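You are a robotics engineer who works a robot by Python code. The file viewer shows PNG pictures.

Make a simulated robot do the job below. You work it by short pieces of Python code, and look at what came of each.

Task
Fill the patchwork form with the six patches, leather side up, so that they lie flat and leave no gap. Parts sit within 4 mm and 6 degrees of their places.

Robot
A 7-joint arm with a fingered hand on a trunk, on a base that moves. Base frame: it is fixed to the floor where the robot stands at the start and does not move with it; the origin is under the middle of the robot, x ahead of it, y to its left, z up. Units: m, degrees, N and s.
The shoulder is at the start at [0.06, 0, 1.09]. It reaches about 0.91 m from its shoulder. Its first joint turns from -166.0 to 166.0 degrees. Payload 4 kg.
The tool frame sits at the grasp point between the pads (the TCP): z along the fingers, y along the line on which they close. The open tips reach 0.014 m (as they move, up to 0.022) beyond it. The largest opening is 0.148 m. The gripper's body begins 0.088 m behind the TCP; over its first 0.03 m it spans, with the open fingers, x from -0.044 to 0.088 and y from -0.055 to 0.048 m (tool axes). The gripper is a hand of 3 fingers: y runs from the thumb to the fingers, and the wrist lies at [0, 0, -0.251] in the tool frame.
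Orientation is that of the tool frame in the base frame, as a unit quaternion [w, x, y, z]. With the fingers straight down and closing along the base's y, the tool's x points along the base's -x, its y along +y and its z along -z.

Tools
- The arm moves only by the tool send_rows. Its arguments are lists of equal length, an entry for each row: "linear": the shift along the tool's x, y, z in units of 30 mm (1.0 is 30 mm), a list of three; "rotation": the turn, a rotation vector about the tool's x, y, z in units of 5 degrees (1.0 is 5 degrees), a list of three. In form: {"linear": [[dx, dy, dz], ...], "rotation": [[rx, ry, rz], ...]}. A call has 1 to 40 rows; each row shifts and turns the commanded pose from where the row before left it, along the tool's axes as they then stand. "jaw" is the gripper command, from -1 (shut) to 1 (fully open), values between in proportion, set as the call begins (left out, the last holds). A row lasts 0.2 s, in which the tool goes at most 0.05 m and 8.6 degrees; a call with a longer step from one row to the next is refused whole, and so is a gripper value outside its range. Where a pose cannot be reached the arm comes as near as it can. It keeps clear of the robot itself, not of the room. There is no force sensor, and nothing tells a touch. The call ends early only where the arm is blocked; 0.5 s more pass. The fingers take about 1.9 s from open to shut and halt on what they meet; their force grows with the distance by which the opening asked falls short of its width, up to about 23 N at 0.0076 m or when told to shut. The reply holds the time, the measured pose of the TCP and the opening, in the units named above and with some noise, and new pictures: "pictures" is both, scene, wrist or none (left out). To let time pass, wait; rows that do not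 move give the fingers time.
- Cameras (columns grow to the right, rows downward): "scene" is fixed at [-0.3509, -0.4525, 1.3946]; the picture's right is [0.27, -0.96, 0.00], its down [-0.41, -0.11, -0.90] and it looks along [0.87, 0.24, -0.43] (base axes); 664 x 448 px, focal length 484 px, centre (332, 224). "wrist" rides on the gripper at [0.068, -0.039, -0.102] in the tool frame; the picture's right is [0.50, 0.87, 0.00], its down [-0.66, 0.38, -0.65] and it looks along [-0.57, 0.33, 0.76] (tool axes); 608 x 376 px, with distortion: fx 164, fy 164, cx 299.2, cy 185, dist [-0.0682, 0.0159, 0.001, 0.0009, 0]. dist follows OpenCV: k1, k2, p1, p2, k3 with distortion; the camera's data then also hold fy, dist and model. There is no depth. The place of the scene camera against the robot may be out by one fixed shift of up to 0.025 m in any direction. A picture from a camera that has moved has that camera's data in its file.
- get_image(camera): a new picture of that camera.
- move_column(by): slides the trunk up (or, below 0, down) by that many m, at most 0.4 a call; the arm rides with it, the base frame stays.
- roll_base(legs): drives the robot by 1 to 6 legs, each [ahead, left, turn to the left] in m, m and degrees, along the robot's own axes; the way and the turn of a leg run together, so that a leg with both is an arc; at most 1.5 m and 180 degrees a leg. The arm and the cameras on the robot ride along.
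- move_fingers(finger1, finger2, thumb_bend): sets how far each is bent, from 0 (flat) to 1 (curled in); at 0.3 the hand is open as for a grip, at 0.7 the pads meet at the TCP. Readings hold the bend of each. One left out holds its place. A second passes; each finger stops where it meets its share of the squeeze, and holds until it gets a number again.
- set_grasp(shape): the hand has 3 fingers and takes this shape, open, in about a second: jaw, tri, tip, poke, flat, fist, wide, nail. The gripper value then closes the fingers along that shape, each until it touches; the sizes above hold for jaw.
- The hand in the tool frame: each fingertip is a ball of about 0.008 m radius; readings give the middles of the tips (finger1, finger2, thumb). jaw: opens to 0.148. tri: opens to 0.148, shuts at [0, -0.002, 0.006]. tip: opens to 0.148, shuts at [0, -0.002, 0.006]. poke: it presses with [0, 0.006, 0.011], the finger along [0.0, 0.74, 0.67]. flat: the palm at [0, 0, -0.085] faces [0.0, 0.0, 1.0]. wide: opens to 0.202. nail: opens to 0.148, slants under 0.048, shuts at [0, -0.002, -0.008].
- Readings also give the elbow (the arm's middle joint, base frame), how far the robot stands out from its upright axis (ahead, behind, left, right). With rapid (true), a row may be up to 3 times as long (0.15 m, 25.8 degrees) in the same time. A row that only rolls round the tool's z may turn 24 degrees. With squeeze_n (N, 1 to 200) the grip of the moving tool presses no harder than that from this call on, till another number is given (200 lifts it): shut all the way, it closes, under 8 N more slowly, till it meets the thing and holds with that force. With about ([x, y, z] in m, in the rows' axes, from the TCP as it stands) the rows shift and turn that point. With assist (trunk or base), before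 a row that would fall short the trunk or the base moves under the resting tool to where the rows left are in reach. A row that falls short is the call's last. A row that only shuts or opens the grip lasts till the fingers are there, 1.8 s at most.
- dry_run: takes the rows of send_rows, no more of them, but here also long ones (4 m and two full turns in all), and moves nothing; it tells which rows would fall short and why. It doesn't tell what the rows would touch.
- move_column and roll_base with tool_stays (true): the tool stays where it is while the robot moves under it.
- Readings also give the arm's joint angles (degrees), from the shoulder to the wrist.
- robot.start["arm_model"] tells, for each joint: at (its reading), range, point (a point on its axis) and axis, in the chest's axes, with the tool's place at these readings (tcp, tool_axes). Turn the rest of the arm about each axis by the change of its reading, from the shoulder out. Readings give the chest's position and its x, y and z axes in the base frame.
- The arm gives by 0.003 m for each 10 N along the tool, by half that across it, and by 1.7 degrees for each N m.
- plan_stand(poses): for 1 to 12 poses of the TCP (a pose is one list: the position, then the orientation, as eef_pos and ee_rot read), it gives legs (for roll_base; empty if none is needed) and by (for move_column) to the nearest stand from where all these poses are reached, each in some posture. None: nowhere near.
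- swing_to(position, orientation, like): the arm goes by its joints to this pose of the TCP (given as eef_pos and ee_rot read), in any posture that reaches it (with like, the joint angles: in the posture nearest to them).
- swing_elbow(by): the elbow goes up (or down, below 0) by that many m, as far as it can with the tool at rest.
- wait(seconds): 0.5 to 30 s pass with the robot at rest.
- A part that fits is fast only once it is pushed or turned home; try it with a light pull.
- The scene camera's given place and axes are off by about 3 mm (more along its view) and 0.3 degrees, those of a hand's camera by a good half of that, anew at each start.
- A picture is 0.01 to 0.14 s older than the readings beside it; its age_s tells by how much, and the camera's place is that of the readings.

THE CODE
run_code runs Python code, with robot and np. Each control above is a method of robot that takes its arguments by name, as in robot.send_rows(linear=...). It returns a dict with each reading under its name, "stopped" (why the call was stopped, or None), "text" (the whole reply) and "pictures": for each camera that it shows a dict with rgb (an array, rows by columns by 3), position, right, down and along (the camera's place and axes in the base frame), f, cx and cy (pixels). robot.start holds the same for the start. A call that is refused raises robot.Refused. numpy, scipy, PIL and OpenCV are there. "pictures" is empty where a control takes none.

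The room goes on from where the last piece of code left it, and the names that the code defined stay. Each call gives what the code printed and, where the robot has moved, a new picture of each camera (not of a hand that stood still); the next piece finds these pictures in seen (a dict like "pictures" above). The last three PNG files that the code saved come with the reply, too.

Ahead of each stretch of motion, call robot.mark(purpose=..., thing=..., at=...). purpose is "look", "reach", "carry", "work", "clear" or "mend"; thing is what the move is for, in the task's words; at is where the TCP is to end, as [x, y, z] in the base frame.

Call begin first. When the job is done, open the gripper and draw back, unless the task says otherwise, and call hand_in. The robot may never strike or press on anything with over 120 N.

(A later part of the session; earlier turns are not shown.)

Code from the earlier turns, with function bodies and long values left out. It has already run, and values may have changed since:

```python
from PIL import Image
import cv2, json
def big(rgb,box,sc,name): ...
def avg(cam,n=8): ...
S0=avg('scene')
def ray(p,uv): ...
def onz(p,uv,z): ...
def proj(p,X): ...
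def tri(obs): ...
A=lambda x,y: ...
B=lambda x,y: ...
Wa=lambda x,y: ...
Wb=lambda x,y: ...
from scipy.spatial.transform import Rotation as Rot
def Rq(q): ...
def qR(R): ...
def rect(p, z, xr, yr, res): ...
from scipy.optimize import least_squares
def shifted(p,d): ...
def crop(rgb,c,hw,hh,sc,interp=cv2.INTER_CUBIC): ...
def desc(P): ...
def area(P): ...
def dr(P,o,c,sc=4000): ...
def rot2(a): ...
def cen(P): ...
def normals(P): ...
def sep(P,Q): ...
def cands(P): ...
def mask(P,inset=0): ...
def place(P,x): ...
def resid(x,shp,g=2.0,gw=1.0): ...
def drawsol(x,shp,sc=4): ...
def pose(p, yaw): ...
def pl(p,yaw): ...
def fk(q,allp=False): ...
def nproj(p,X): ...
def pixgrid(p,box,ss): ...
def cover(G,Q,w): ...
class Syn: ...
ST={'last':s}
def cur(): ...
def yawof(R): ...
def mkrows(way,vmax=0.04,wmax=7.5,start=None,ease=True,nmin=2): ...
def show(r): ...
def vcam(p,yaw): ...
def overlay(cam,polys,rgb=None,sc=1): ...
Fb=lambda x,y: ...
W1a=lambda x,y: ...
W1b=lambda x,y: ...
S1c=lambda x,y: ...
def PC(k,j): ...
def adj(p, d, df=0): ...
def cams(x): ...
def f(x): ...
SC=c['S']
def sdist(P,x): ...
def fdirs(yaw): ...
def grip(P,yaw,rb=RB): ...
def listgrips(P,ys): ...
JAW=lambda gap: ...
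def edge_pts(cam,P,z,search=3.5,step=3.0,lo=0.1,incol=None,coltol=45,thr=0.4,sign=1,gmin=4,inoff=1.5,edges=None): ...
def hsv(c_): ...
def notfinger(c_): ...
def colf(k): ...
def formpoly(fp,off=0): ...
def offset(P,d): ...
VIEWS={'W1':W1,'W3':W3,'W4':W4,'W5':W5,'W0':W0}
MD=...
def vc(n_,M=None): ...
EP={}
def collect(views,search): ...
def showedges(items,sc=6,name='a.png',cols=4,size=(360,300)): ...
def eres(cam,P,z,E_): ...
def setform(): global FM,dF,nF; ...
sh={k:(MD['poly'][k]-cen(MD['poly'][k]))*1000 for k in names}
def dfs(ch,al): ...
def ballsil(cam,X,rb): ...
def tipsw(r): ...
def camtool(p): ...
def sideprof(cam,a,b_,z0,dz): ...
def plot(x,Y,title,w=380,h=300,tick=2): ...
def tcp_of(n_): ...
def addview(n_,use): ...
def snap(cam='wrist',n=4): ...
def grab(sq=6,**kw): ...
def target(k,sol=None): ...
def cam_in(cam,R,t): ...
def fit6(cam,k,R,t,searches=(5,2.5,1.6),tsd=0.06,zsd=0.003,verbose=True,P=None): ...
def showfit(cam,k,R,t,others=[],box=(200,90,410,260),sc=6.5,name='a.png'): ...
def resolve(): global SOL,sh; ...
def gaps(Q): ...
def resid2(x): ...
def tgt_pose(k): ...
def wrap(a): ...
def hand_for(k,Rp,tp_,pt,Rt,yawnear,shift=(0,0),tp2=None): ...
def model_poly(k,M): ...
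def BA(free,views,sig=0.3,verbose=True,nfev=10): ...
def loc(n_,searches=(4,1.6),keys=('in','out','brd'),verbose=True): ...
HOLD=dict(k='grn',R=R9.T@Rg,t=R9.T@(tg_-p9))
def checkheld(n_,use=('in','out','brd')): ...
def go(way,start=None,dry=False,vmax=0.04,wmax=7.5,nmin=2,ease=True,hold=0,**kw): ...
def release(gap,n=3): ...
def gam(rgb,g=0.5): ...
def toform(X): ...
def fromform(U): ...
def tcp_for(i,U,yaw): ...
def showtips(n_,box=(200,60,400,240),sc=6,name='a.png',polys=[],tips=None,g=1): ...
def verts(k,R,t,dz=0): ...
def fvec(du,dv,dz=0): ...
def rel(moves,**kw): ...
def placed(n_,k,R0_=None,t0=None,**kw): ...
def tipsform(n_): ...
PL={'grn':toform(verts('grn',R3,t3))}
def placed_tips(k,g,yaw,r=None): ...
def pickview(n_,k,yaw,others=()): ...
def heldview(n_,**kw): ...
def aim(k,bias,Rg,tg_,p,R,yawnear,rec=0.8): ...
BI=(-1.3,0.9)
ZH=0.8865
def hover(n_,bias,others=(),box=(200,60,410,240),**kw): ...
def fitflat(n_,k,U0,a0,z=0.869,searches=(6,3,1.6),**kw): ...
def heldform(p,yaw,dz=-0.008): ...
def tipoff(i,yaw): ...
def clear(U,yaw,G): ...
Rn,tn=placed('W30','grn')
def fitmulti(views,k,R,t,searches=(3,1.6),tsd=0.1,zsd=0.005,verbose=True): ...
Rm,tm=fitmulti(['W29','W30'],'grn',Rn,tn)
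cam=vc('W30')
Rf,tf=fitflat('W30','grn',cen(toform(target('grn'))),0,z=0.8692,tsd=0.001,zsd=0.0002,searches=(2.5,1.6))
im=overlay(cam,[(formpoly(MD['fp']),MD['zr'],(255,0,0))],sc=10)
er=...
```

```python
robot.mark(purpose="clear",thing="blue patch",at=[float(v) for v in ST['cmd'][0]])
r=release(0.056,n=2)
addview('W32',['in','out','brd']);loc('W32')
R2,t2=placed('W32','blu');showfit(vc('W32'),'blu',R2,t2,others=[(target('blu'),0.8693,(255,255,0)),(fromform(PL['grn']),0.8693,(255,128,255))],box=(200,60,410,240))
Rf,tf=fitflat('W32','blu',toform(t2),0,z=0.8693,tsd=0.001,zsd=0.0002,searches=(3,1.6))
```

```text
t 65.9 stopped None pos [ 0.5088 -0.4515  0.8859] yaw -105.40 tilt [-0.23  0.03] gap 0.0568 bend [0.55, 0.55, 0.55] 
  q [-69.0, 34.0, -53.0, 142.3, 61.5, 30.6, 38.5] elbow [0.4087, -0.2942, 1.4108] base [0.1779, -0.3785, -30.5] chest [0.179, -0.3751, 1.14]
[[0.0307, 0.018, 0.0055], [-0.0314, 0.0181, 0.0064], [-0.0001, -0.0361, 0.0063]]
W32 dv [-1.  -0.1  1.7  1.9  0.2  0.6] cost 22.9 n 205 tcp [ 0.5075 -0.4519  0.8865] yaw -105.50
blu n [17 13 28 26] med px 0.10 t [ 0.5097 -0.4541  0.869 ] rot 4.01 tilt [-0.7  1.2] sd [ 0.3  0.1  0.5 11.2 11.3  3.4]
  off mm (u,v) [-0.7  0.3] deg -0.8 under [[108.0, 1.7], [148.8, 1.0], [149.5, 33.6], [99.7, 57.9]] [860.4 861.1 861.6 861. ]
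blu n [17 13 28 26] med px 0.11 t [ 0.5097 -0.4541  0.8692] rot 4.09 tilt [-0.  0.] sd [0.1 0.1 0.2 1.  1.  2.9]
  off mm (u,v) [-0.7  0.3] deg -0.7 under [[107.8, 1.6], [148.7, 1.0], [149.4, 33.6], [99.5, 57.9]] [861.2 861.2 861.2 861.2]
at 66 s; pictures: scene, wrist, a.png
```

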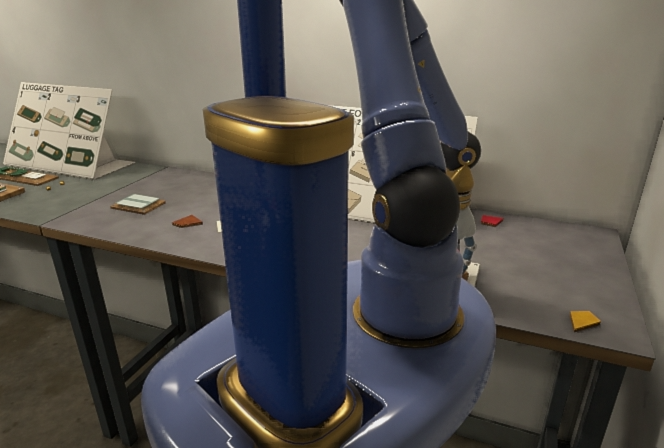

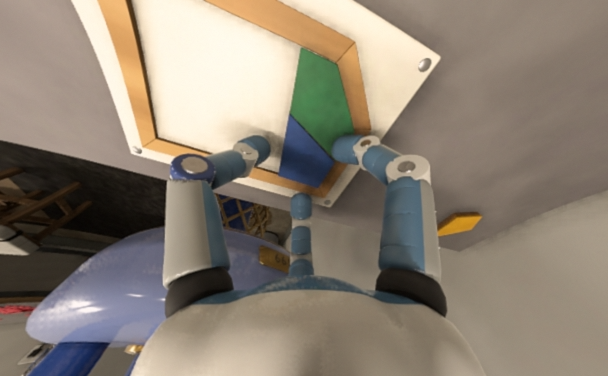

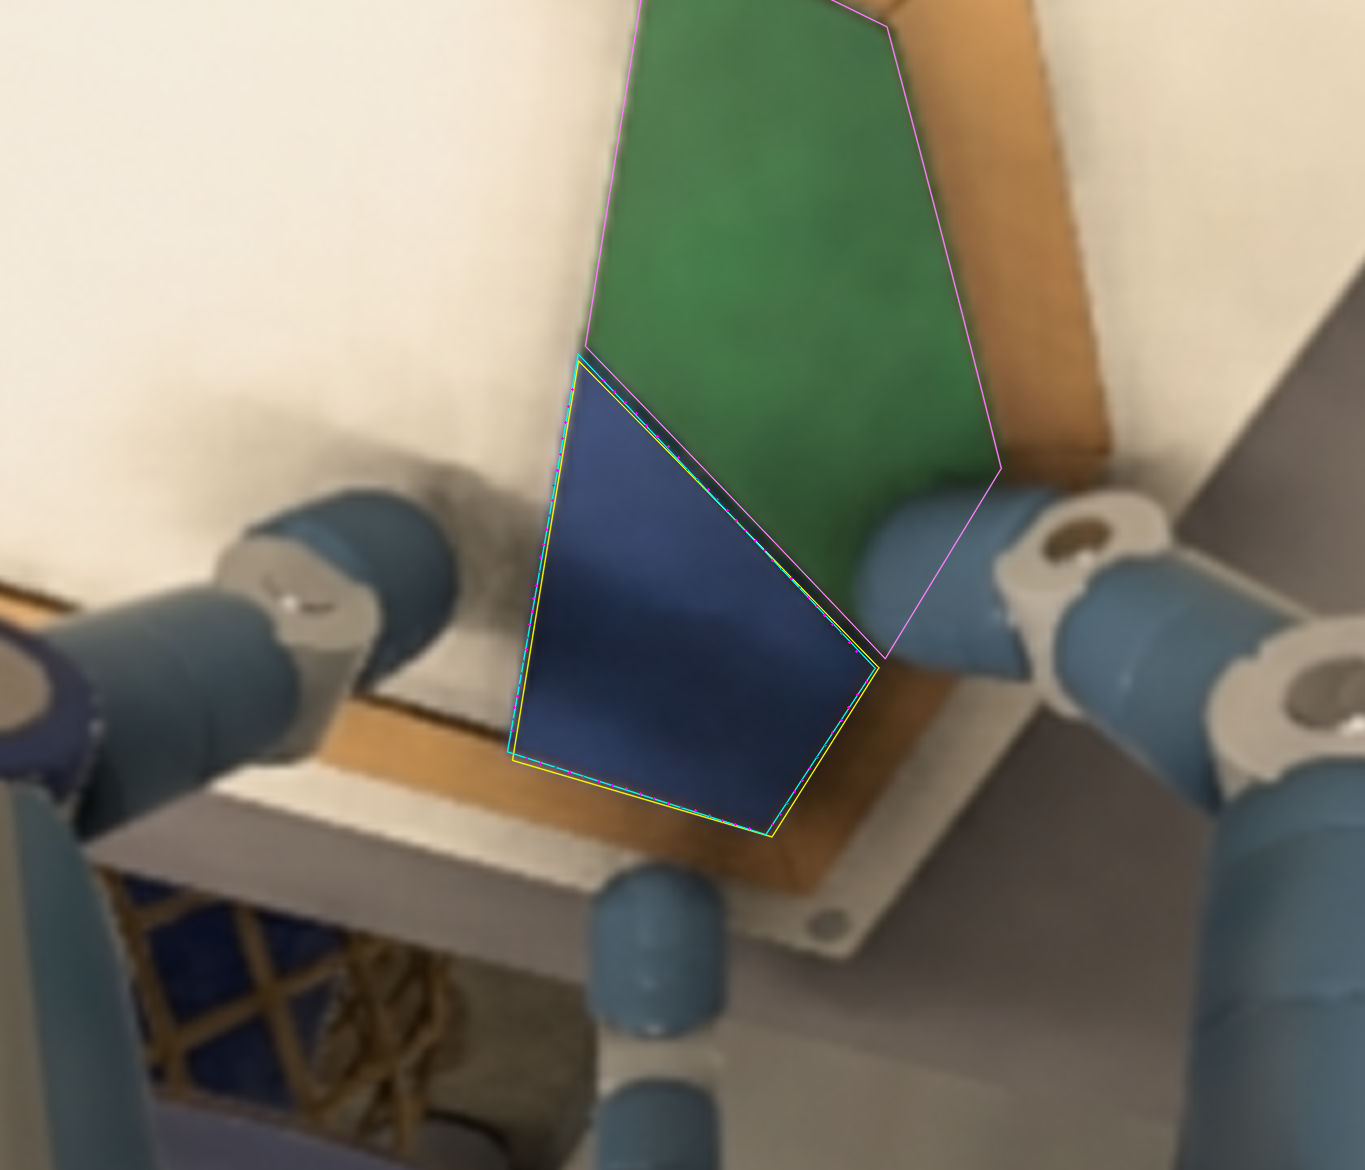

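```python
PL['blu']=toform(verts('blu',Rf,tf))
yy=-68;g=grip(MD['poly']['yel'],yy,0.0074);ZG=MD['zt']+0.008;print(g)
p,R=tcp_of('W32')
way=[(p+[0,0,0.035],yawof(R)),((*g['c'],0.915),yy),((*g['c'],ZG+0.0015),yy)]
robot.mark(purpose="reach",thing="yellow patch",at=[float(g['c'][0]),float(g['c'][1]),float(ZG)])
r=go(way,start=(p,R),vmax=0.028,hold=1)
g,p,R=pickview('W33','yel',yy)
```

```text
{'c': array([ 0.45819091, -0.70191869]), 'r': np.float64(0.02937938447395957), 'ang': array([ 25., -16., -24.]), 'edge': [2, 0, 3], 'marg': array([ 8.2, 12.2, 25.3]), 'off': np.float64(3.933704985401879), 'cost': np.float64(4.0602583782574025e-21)}
t 69.1 stopped None pos [ 0.459  -0.7012  0.8671] yaw -68.10 tilt [-0.22 -0.04] gap 0.0569 bend [0.55, 0.55, 0.54] 
  q [-13.0, 41.4, -41.3, 123.9, 51.2, 33.8, -28.6] elbow [0.4558, -0.5031, 1.3759] base [0.1779, -0.3785, -30.5] chest [0.1784, -0.3759, 1.1393]
  err mm [ 0.8  0.7 -0.2] 15 rows [[0.0307, 0.018, 0.0055], [-0.0314, 0.0181, 0.0064], [-0.0001, -0.0361, 0.0063]]
yel v0 52.8° |60.8|  v1 99.2° |32.8|  v2 99.3° |34.9|  v3 108.7° |54.5|  A=1883 n [13  8 11 11] 
dv [-1.3 -0.4 -0.1  0.3 -0.9  0. ] tcp [ 0.4581 -0.7027  0.8675] zt 0.8579 grip off mm [0.4 0.4] r 29.3 [ 25. -16. -23.] [ 8.1 12.4 25.1]
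at 69 s; pictures: scene, wrist, a.png
```

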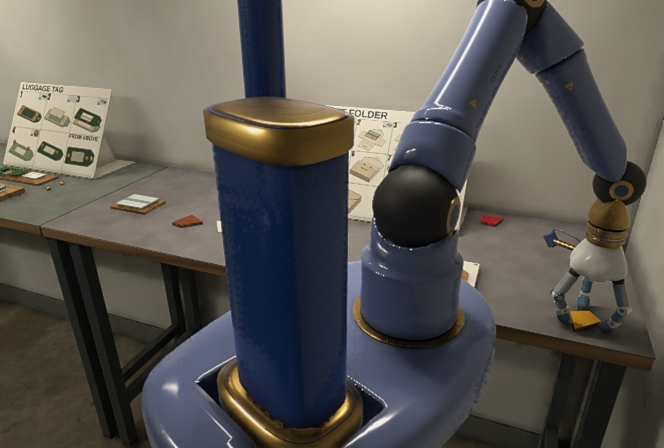

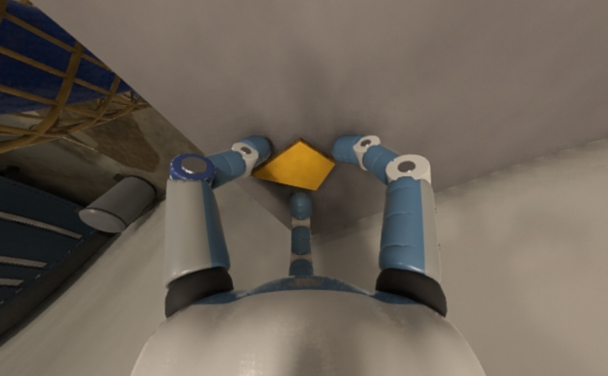

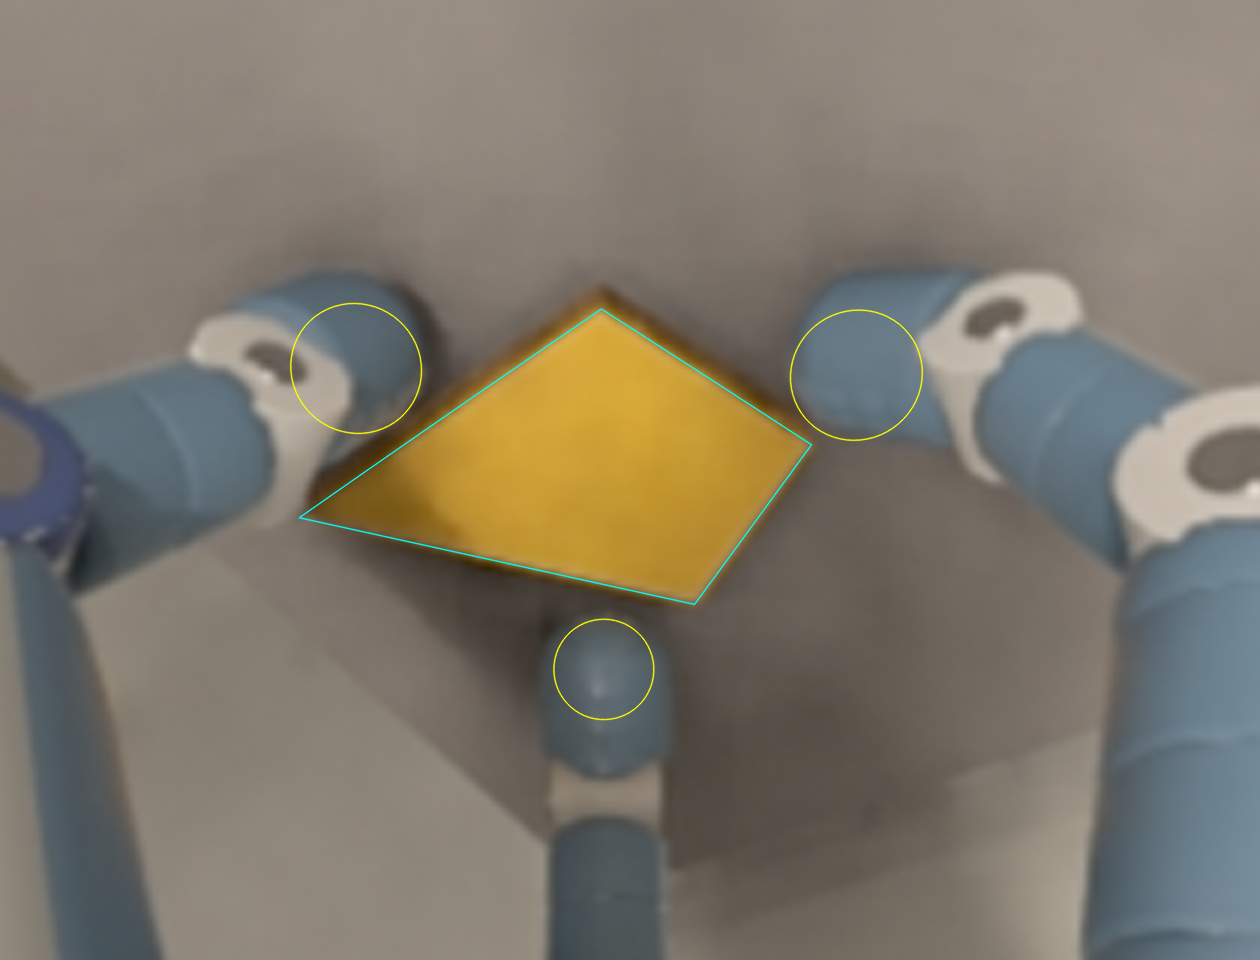

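```python
def closeon(g,p,R,hold=4):
    z=MD['zt']+0.0078;k=HOLD['k']
    HOLD['t0']=HOLD['t']=R.T@(np.r_[cen(MD['poly'][k]),MD['zt']]-np.r_[g['c'],z])
    return go([((*g['c'],z),yawof(R))],start=(p,R),vmax=0.004,nmin=1,ease=False,hold=hold,jaw=-1,squeeze_n=4)
r=closeon(g,p,R,hold=5)
p,R,Rg,tg_=heldview('W34',tsd=0.015)
```

```text
t 70.6 stopped None pos [ 0.4597 -0.7003  0.865 ] yaw -68.10 tilt [-0.11 -0.02] gap 0.0397 bend [0.6, 0.59, 0.6] 
  q [-13.0, 41.5, -41.1, 123.8, 51.3, 33.7, -28.5] elbow [0.4574, -0.5029, 1.3741] base [0.1779, -0.3785, -30.5] chest [0.1784, -0.3758, 1.1393]
  err mm [ 1.2  2.  -0.7] 6 rows [[0.0226, 0.0132, 0.0061], [-0.0249, 0.014, 0.0055], [-0.0001, -0.028, 0.0061]]
yel n [17 13 12  9] med px 0.07 t [ 0.4544 -0.7024  0.8585] rot 1.25 tilt [-0.2  0. ] sd [ 0.2  0.4  0.7 11.4  7.   7.8]
in tool [-4.2 -1.8  8.8] before grip [-3.6 -1.7  7.8] turned [ 0.1 -0.2  1.2] tcp [ 0.459  -0.7025  0.8673] radii [26.2 28.6 28. ]
at 71 s; pictures: scene, wrist, a.png
```

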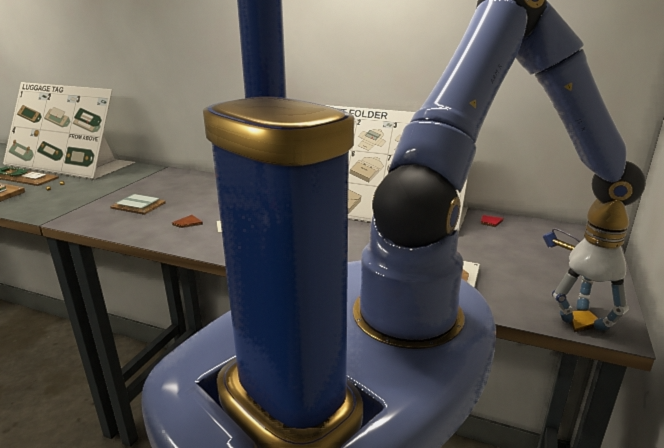

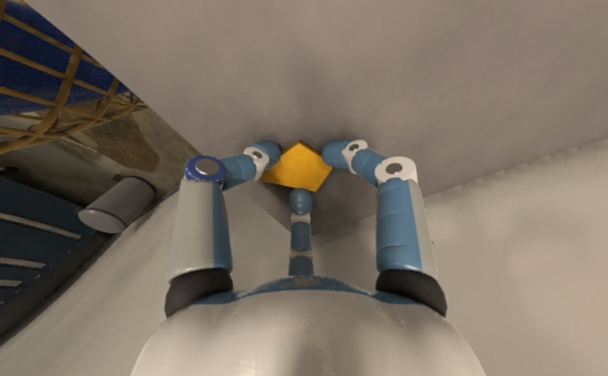

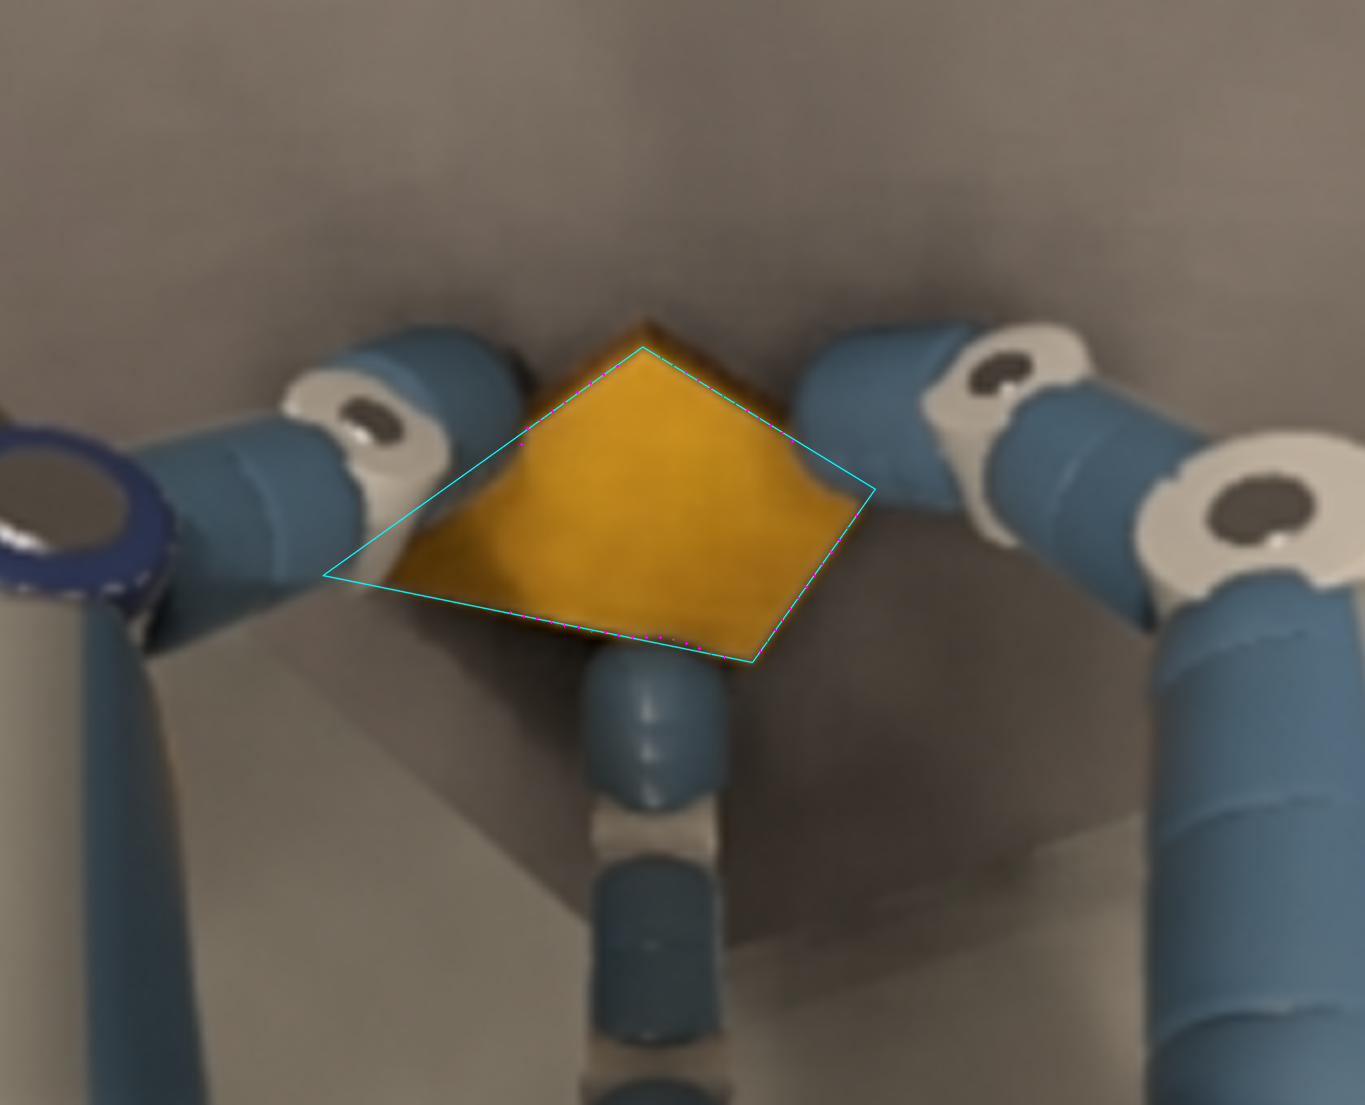

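```python
def aim(k,bias,Rg,tg_,p,R,yawnear,rec=0.5):
    c_,a=tgt_pose(k);turned=np.degrees(Rot.from_matrix(Rg@HOLD['R0'].T@R.T).as_rotvec())[2]
    return hand_for(k,Rg,tg_,p,R,yawnear,tp2=(c_+fvec(*bias[:2])[:2],a+rec*turned+(bias[2] if len(bias)>2 else 0)))
BI=(-0.5,-0.2)
xy,yw=aim('yel',BI,Rg,tg_,p,R,-10);print(xy,yw)
way=[(p+[0,0,0.042],yawof(R)),((*xy,0.912),yw),((*xy,ZH+0.0035),yw)]
robot.mark(purpose="carry",thing="yellow patch",at=[float(xy[0]),float(xy[1]),ZH])
r=go(way,start=(p,R),vmax=0.028,hold=1)
p,R,Rg,tg_,xy,yw=hover('W35',BI,tsd=0.015)
```

```text
[ 0.56322372 -0.40853756] -11.12465796909106
t 74.2 stopped None pos [ 0.5613 -0.4082  0.8879] yaw -11.03 tilt [ 0.15 -0.18] gap 0.0 bend [0.7, 0.7, 0.7] 
  q [-57.5, 29.6, -30.8, 132.8, 35.4, 25.3, -21.7] elbow [0.4113, -0.3343, 1.4162] base [0.1779, -0.3785, -30.5] chest [0.179, -0.3746, 1.1402]
  err mm [-1.9  0.3 -2.1] 16 rows [[0.0066, 0.0042, 0.0072], [-0.006, 0.0034, 0.0074], [-0.0004, -0.007, 0.0069]]
W35 dv [0.2 0.4 1.1 2.  0.5 0.4] cost 17.6 n 233 tcp [ 0.5619 -0.4101  0.888 ] yaw -11.08
numpy/_core/fromnumeric.py:3860: RuntimeWarning: Mean of empty slice.
  return _methods._mean(a, axis=axis, dtype=dtype,
numpy/_core/_methods.py:144: RuntimeWarning: invalid value encountered in scalar divide
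  ret = ret.dtype.type(ret / rcount)
yel n [0 0 0 0] med px nan t [ 0.5594 -0.4139  0.8792] rot 58.22 tilt [-0.3 -0. ] sd [ 10.  10.   3.  15.  15. 200.]
in tool [-4.2 -1.8  8.8] was [-4.2 -1.8  8.8] turned [ 0.2 -0.1  1.2]
correction (u,v) mm [-1.7  1.1] deg -0.0 underside [871.1 871.3 871.4 871.2] [[103.1, 35.5], [92.3, 95.3], [59.6, 94.7], [54.6, 60.2]]
at 74 s; pictures: scene, wrist, a.png
```

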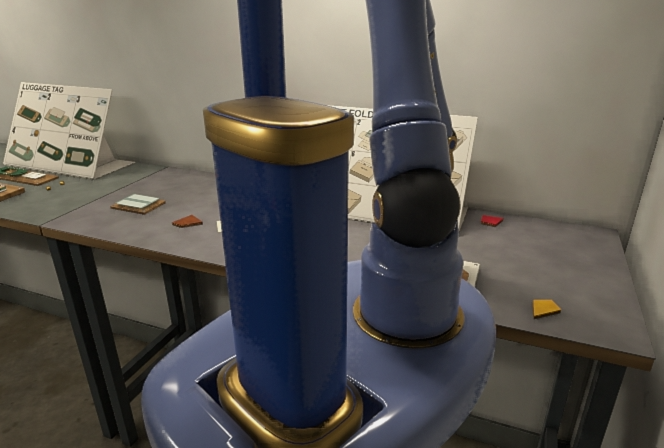

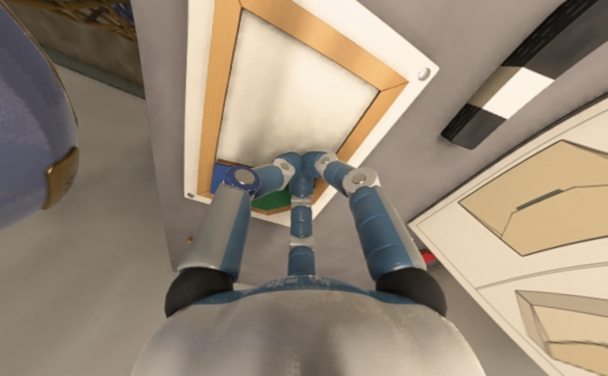

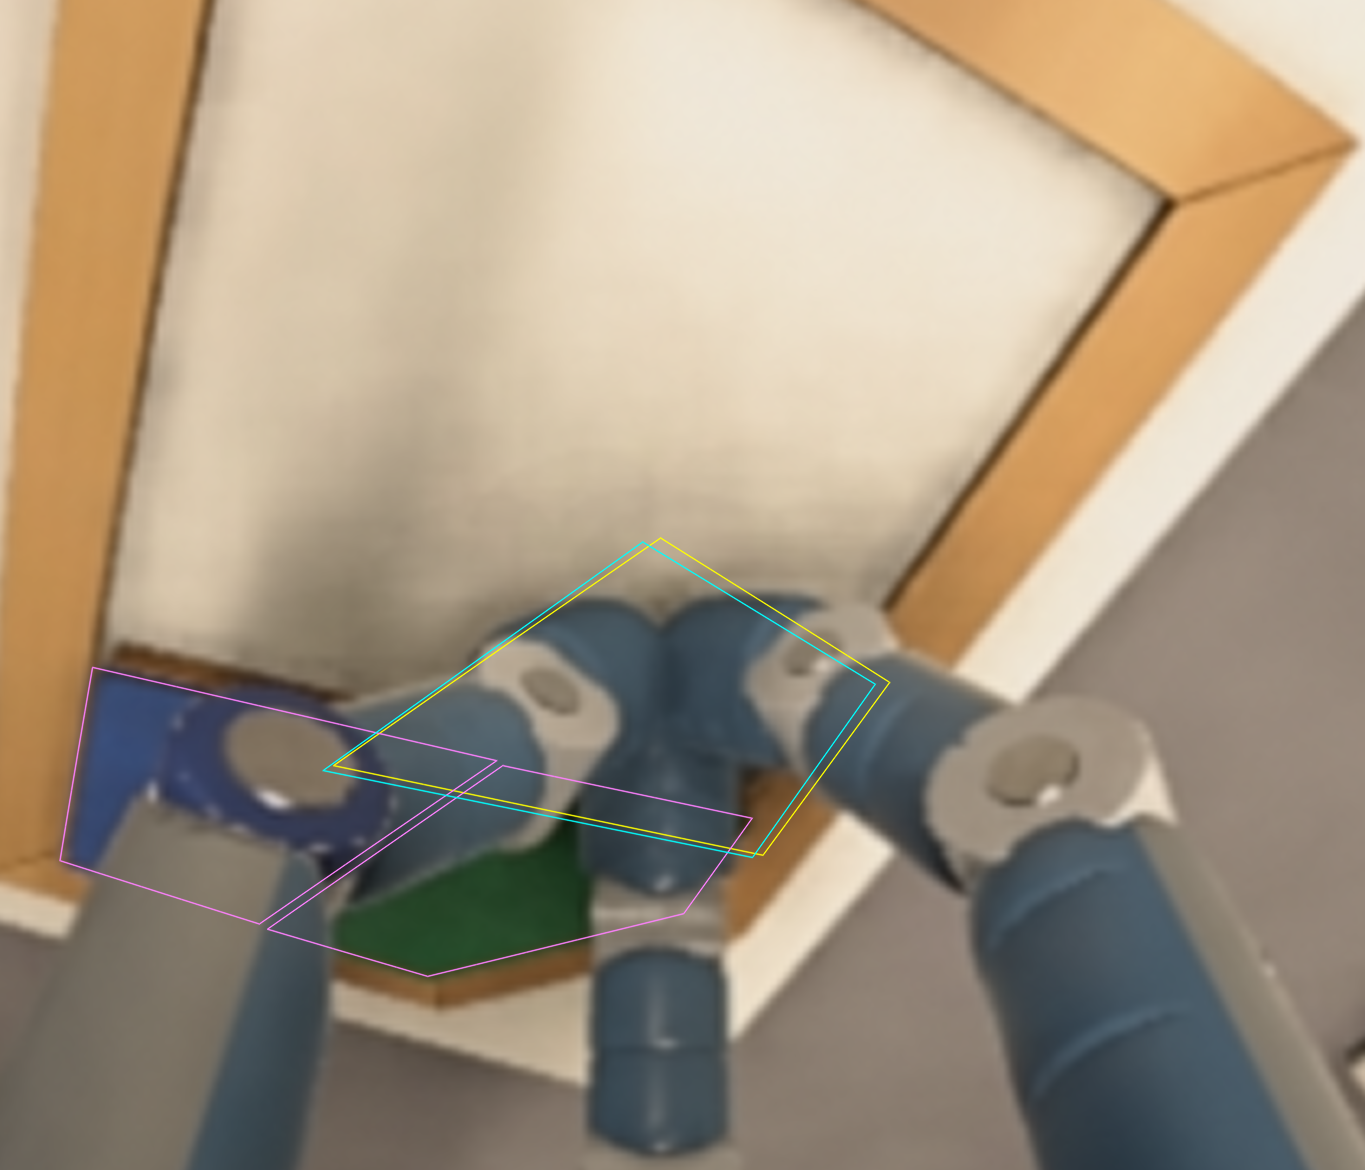

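```python
S3=dict(SC);S3['rgb']=snap('scene',6)['rgb']
Image.fromarray(crop(S3['rgb'],(546,308),24,18,20)).save('a.png')
S0f=dict(SC);S0f['rgb']=S0['rgb']
def scenefit(S,P,x0):
    c0=cen(P);Pf=lambda x:(P-c0)@rot2(np.radians(x[2])).T+x[:2]/1000
    sy=Syn(S,Pf(np.array(x0)),MD['zt'],m=5,sig=0.45);f=lambda x:sy.res(Pf(x))
    o=least_squares(f,np.array(x0,float),jac=lambda x:np.array([(f(x+0.4*e_)-f(x-0.4*e_))/0.8 for e_ in np.eye(3)]).T,max_nfev=20)
    return o.cost,o.x
Py=MD['poly']['yel'];c_,xa=scenefit(S0f,Py,[*(cen(Py)*1000),0]);print(c_,xa,cen(Py))
c1=onz(S3,[(546,307)],MD['zt'])[0,:2]*1000
rs=sorted([scenefit(S3,Py,[*c1,a]) for a in range(0,360,30)],key=lambda a:a[0])
for a in rs[:4]:print(a)
```

```text
100984.17548905511 [ 4.55044251e+02 -7.01818718e+02  4.29948027e-01] [ 0.45452249 -0.70204677]
(np.float64(43278.69295039531), array([ 476.07453749, -638.37831802,   -1.86323453]))
(np.float64(45386.08734369459), array([ 476.02816331, -638.31746285,  358.15168448]))
(np.float64(46953.47471721365), array([ 476.03519844, -638.34766957,   -1.85691479]))
(np.float64(334447.8995781684), array([ 483.07320305, -641.02285712,  192.323726  ]))
at 74 s; pictures: a.png
```

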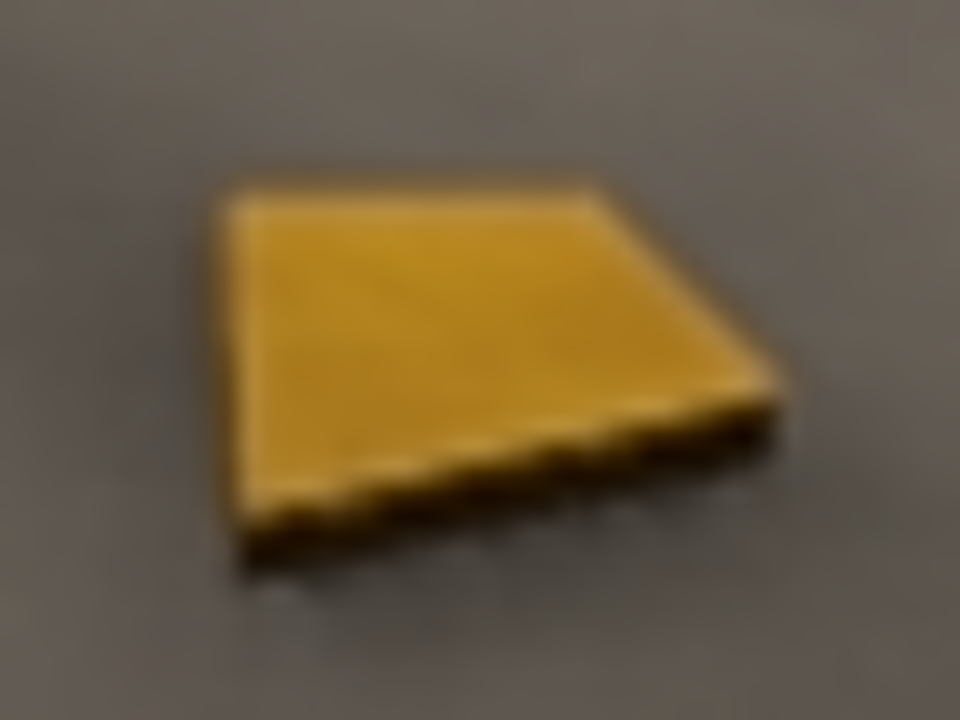

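```python
cy_=rs[0][1][:2]/1000-(xa[:2]/1000-cen(Py));ay_=rs[0][1][2]-xa[2]
Ry=Rot.from_rotvec([0,0,np.radians(ay_)]).as_matrix();ty=np.r_[cy_,MD['zt']]
yy=-69.5;g=grip(verts('yel',Ry,ty)[:,:2],yy,0.0074);print(g)
p,R=tcp_of('W35')
way=[(p+[0,0,0.03],yawof(R)),((*g['c'],0.915),yy),((*g['c'],ZG+0.001),yy)]
robot.mark(purpose="mend",thing="yellow patch",at=[float(g['c'][0]),float(g['c'][1]),float(ZG)])
r=go(way,start=(p,R),vmax=0.028,hold=1,jaw=JAW(0.058))
def pick2(n_,k,R0_,t0):
    addview(n_,[]);p,R=tcp_of(n_)
    Rg,tg_=fit6(vc(n_),k,R0_,t0,tsd=0.003);g=grip(verts(k,Rg,tg_)[:,:2],yawof(R),0.0074)
    print('tcp',p.round(4),'top below tcp %.1f'%((p[2]-tg_[2])*1000),'grip off mm',((g['c']-p[:2])*1000).round(1),'r %.1f'%(g['r']*1000),g['ang'],g['marg'])
    showtips(n_,box=(200,90,410,250),polys=[(verts(k,Rg,tg_)[:,:2],tg_[2],(0,255,255))],g=0.7)
    HOLD.update(k=k,R=R.T@Rg,t=R.T@(tg_-p));HOLD['R0']=HOLD['R'].copy()
    return g,p,R,Rg,tg_
g,p,R,Rg,tg_=pick2('W36','yel',Ry,ty)
```

```text
{'c': array([ 0.47924657, -0.63878275]), 'r': np.float64(0.029355664448809222), 'ang': array([ 25., -17., -24.]), 'edge': [2, 0, 3], 'marg': array([ 8.8, 12.2, 25.9]), 'off': np.float64(3.6979957633768357), 'cost': np.float64(1.2169910407994111e-20)}
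t 77.2 stopped None pos [ 0.4827 -0.6358  0.8666] yaw -69.38 tilt [0. 0.] gap 0.0578 bend [0.55, 0.55, 0.54] 
  q [-23.5, 37.9, -40.5, 130.7, 53.6, 29.7, -21.1] elbow [0.4554, -0.4557, 1.3897] base [0.1779, -0.3785, -30.5] chest [0.1789, -0.3747, 1.1397]
  err mm [ 3.5  3.  -0.2] 14 rows [[0.0318, 0.0177, 0.0059], [-0.0326, 0.0177, 0.0061], [-0.0004, -0.037, 0.006]]
yel n [18 13 17 17] med px 0.00 t [ 0.4751 -0.6385  0.8583] rot -1.83 tilt [0. 0.] sd [0.1 0.2 0.3 2.9 2.7 5. ]
tcp [ 0.4815 -0.6364  0.8682] top below tcp 9.9 grip off mm [-2.6 -2.3] r 29.3 [ 25. -17. -24.] [ 8.5 12.3 25.6]
at 77 s; pictures: scene, wrist, a.png
```

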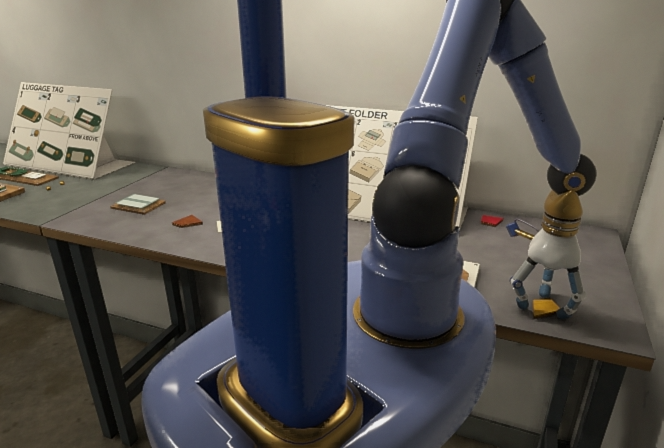

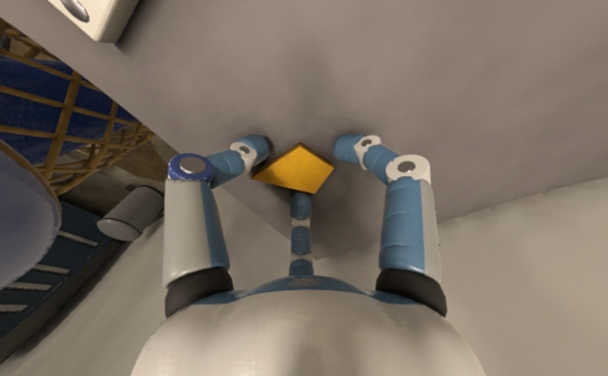

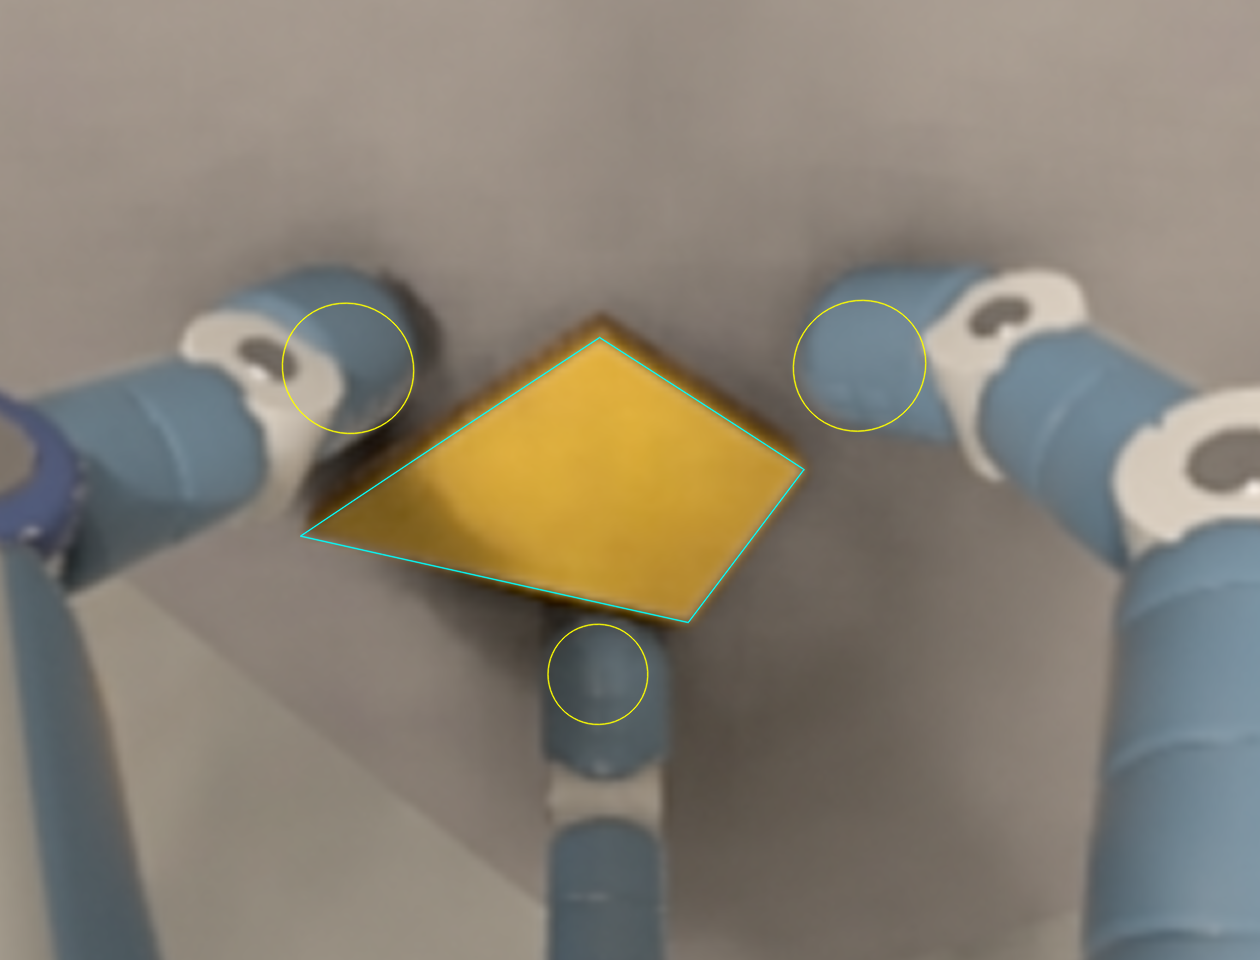

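```python
def closeon(g,p,R,tg_,below=0.0073,hold=4,sq=6):
    z=tg_[2]+below
    HOLD['t0']=HOLD['t']=R.T@(tg_-np.r_[g['c'],z])
    return go([((*g['c'],z),yawof(R))],start=(p,R),vmax=0.006,nmin=1,ease=False,hold=hold,jaw=-1,squeeze_n=sq)
r=closeon(g,p,R,tg_,hold=5)
p,R,Rg,tg_=heldview('W37',tsd=0.015)
```

```text
t 78.7 stopped None pos [ 0.4795 -0.6374  0.8653] yaw -69.27 tilt [0. 0.] gap 0.0407 bend [0.6, 0.59, 0.59] 
  q [-22.4, 38.0, -39.9, 130.9, 54.2, 29.1, -22.3] elbow [0.4566, -0.4619, 1.3886] base [0.1779, -0.3785, -30.5] chest [0.1791, -0.3756, 1.1399]
  err mm [ 0.6  1.3 -0.3] 6 rows [[0.0235, 0.012, 0.006], [-0.0243, 0.0129, 0.006], [0.0002, -0.0279, 0.0049]]
yel n [ 9 14 10  9] med px 0.02 t [ 0.4739 -0.6386  0.8583] rot -2.10 tilt [-0.1  0.1] sd [ 0.3  0.4  0.6 12.   7.3  8.5]
in tool [-3.6 -2.1  6.9] before grip [-3.5 -1.5  7.3] turned [-0.1  0.  -0.3] tcp [ 0.478  -0.6393  0.8652] radii [26.4 27.5 27.9]
at 79 s; pictures: scene, wrist, a.png
```

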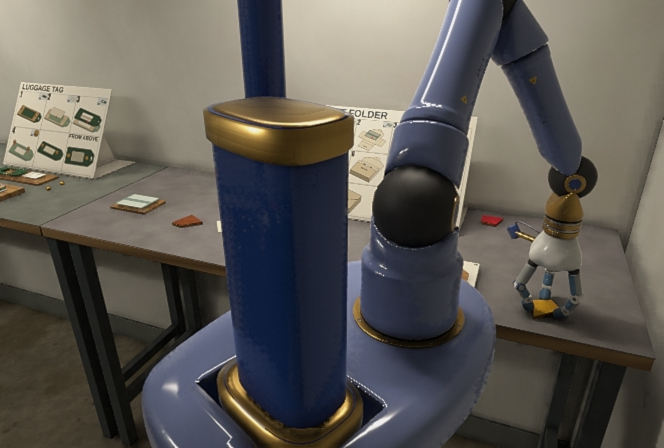

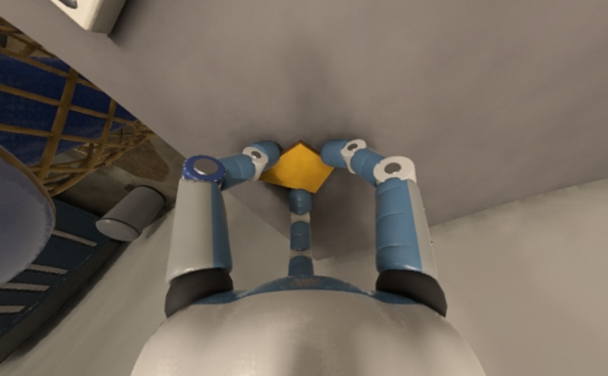

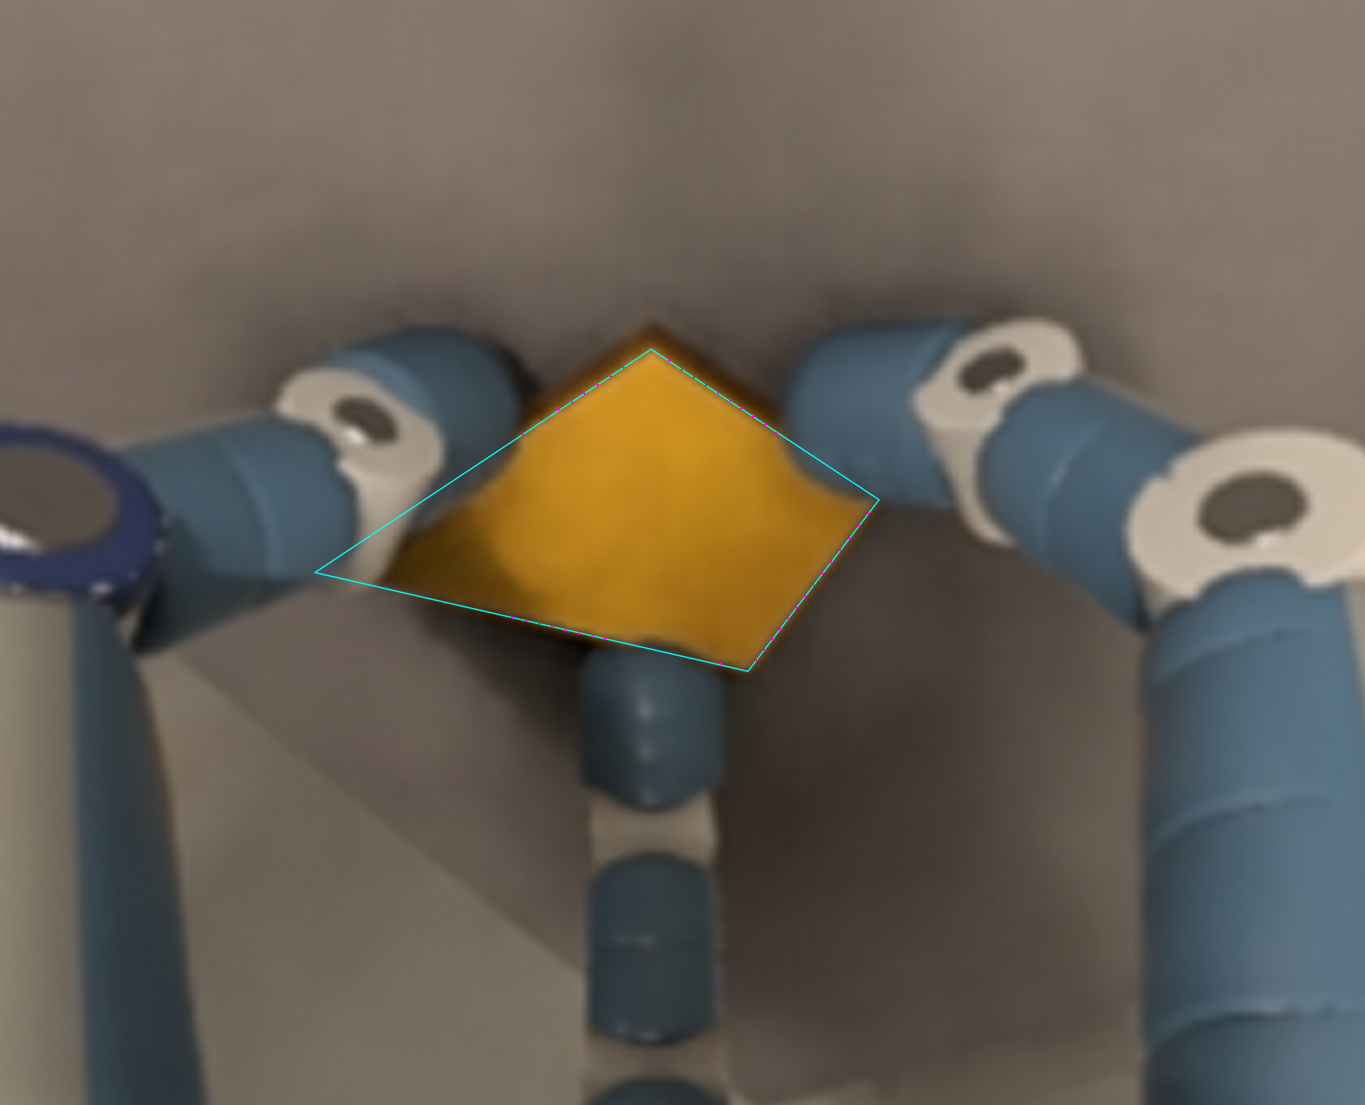

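```python
xy,yw=aim('yel',BI,Rg,tg_,p,R,-10)
robot.mark(purpose="carry",thing="yellow patch",at=[float(xy[0]),float(xy[1]),ZH])
r=go([(p+[0,0,0.03],yawof(R))],start=(p,R),vmax=0.009)
p,R,Rg,tg_=heldview('W38',tsd=0.03)
```

```text
t 80.3 stopped None pos [ 0.479  -0.6372  0.8931] yaw -69.27 tilt [0. 0.] gap 0.0412 bend [0.6, 0.59, 0.59] 
  q [-26.7, 34.4, -45.2, 131.1, 48.2, 32.6, -17.3] elbow [0.4407, -0.4434, 1.4039] base [0.1779, -0.3785, -30.5] chest [0.1792, -0.3756, 1.14]
  err mm [ 1.   2.1 -2.1] 6 rows [[0.0229, 0.0128, 0.0064], [-0.0243, 0.0129, 0.006], [0.0002, -0.0279, 0.0049]]
yel n [11 13 10 10] med px 0.09 t [ 0.4737 -0.6383  0.8854] rot -1.84 tilt [-0.7  0.3] sd [ 0.4  0.5  0.9 16.2  9.1  8.8]
in tool [-4.  -1.6  7.6] before grip [-3.5 -1.5  7.3] turned [-0.2 -0.6 -0. ] tcp [ 0.478  -0.6383  0.893 ] radii [26.2 27.5 27.9]
at 80 s; pictures: scene, wrist, a.png
```

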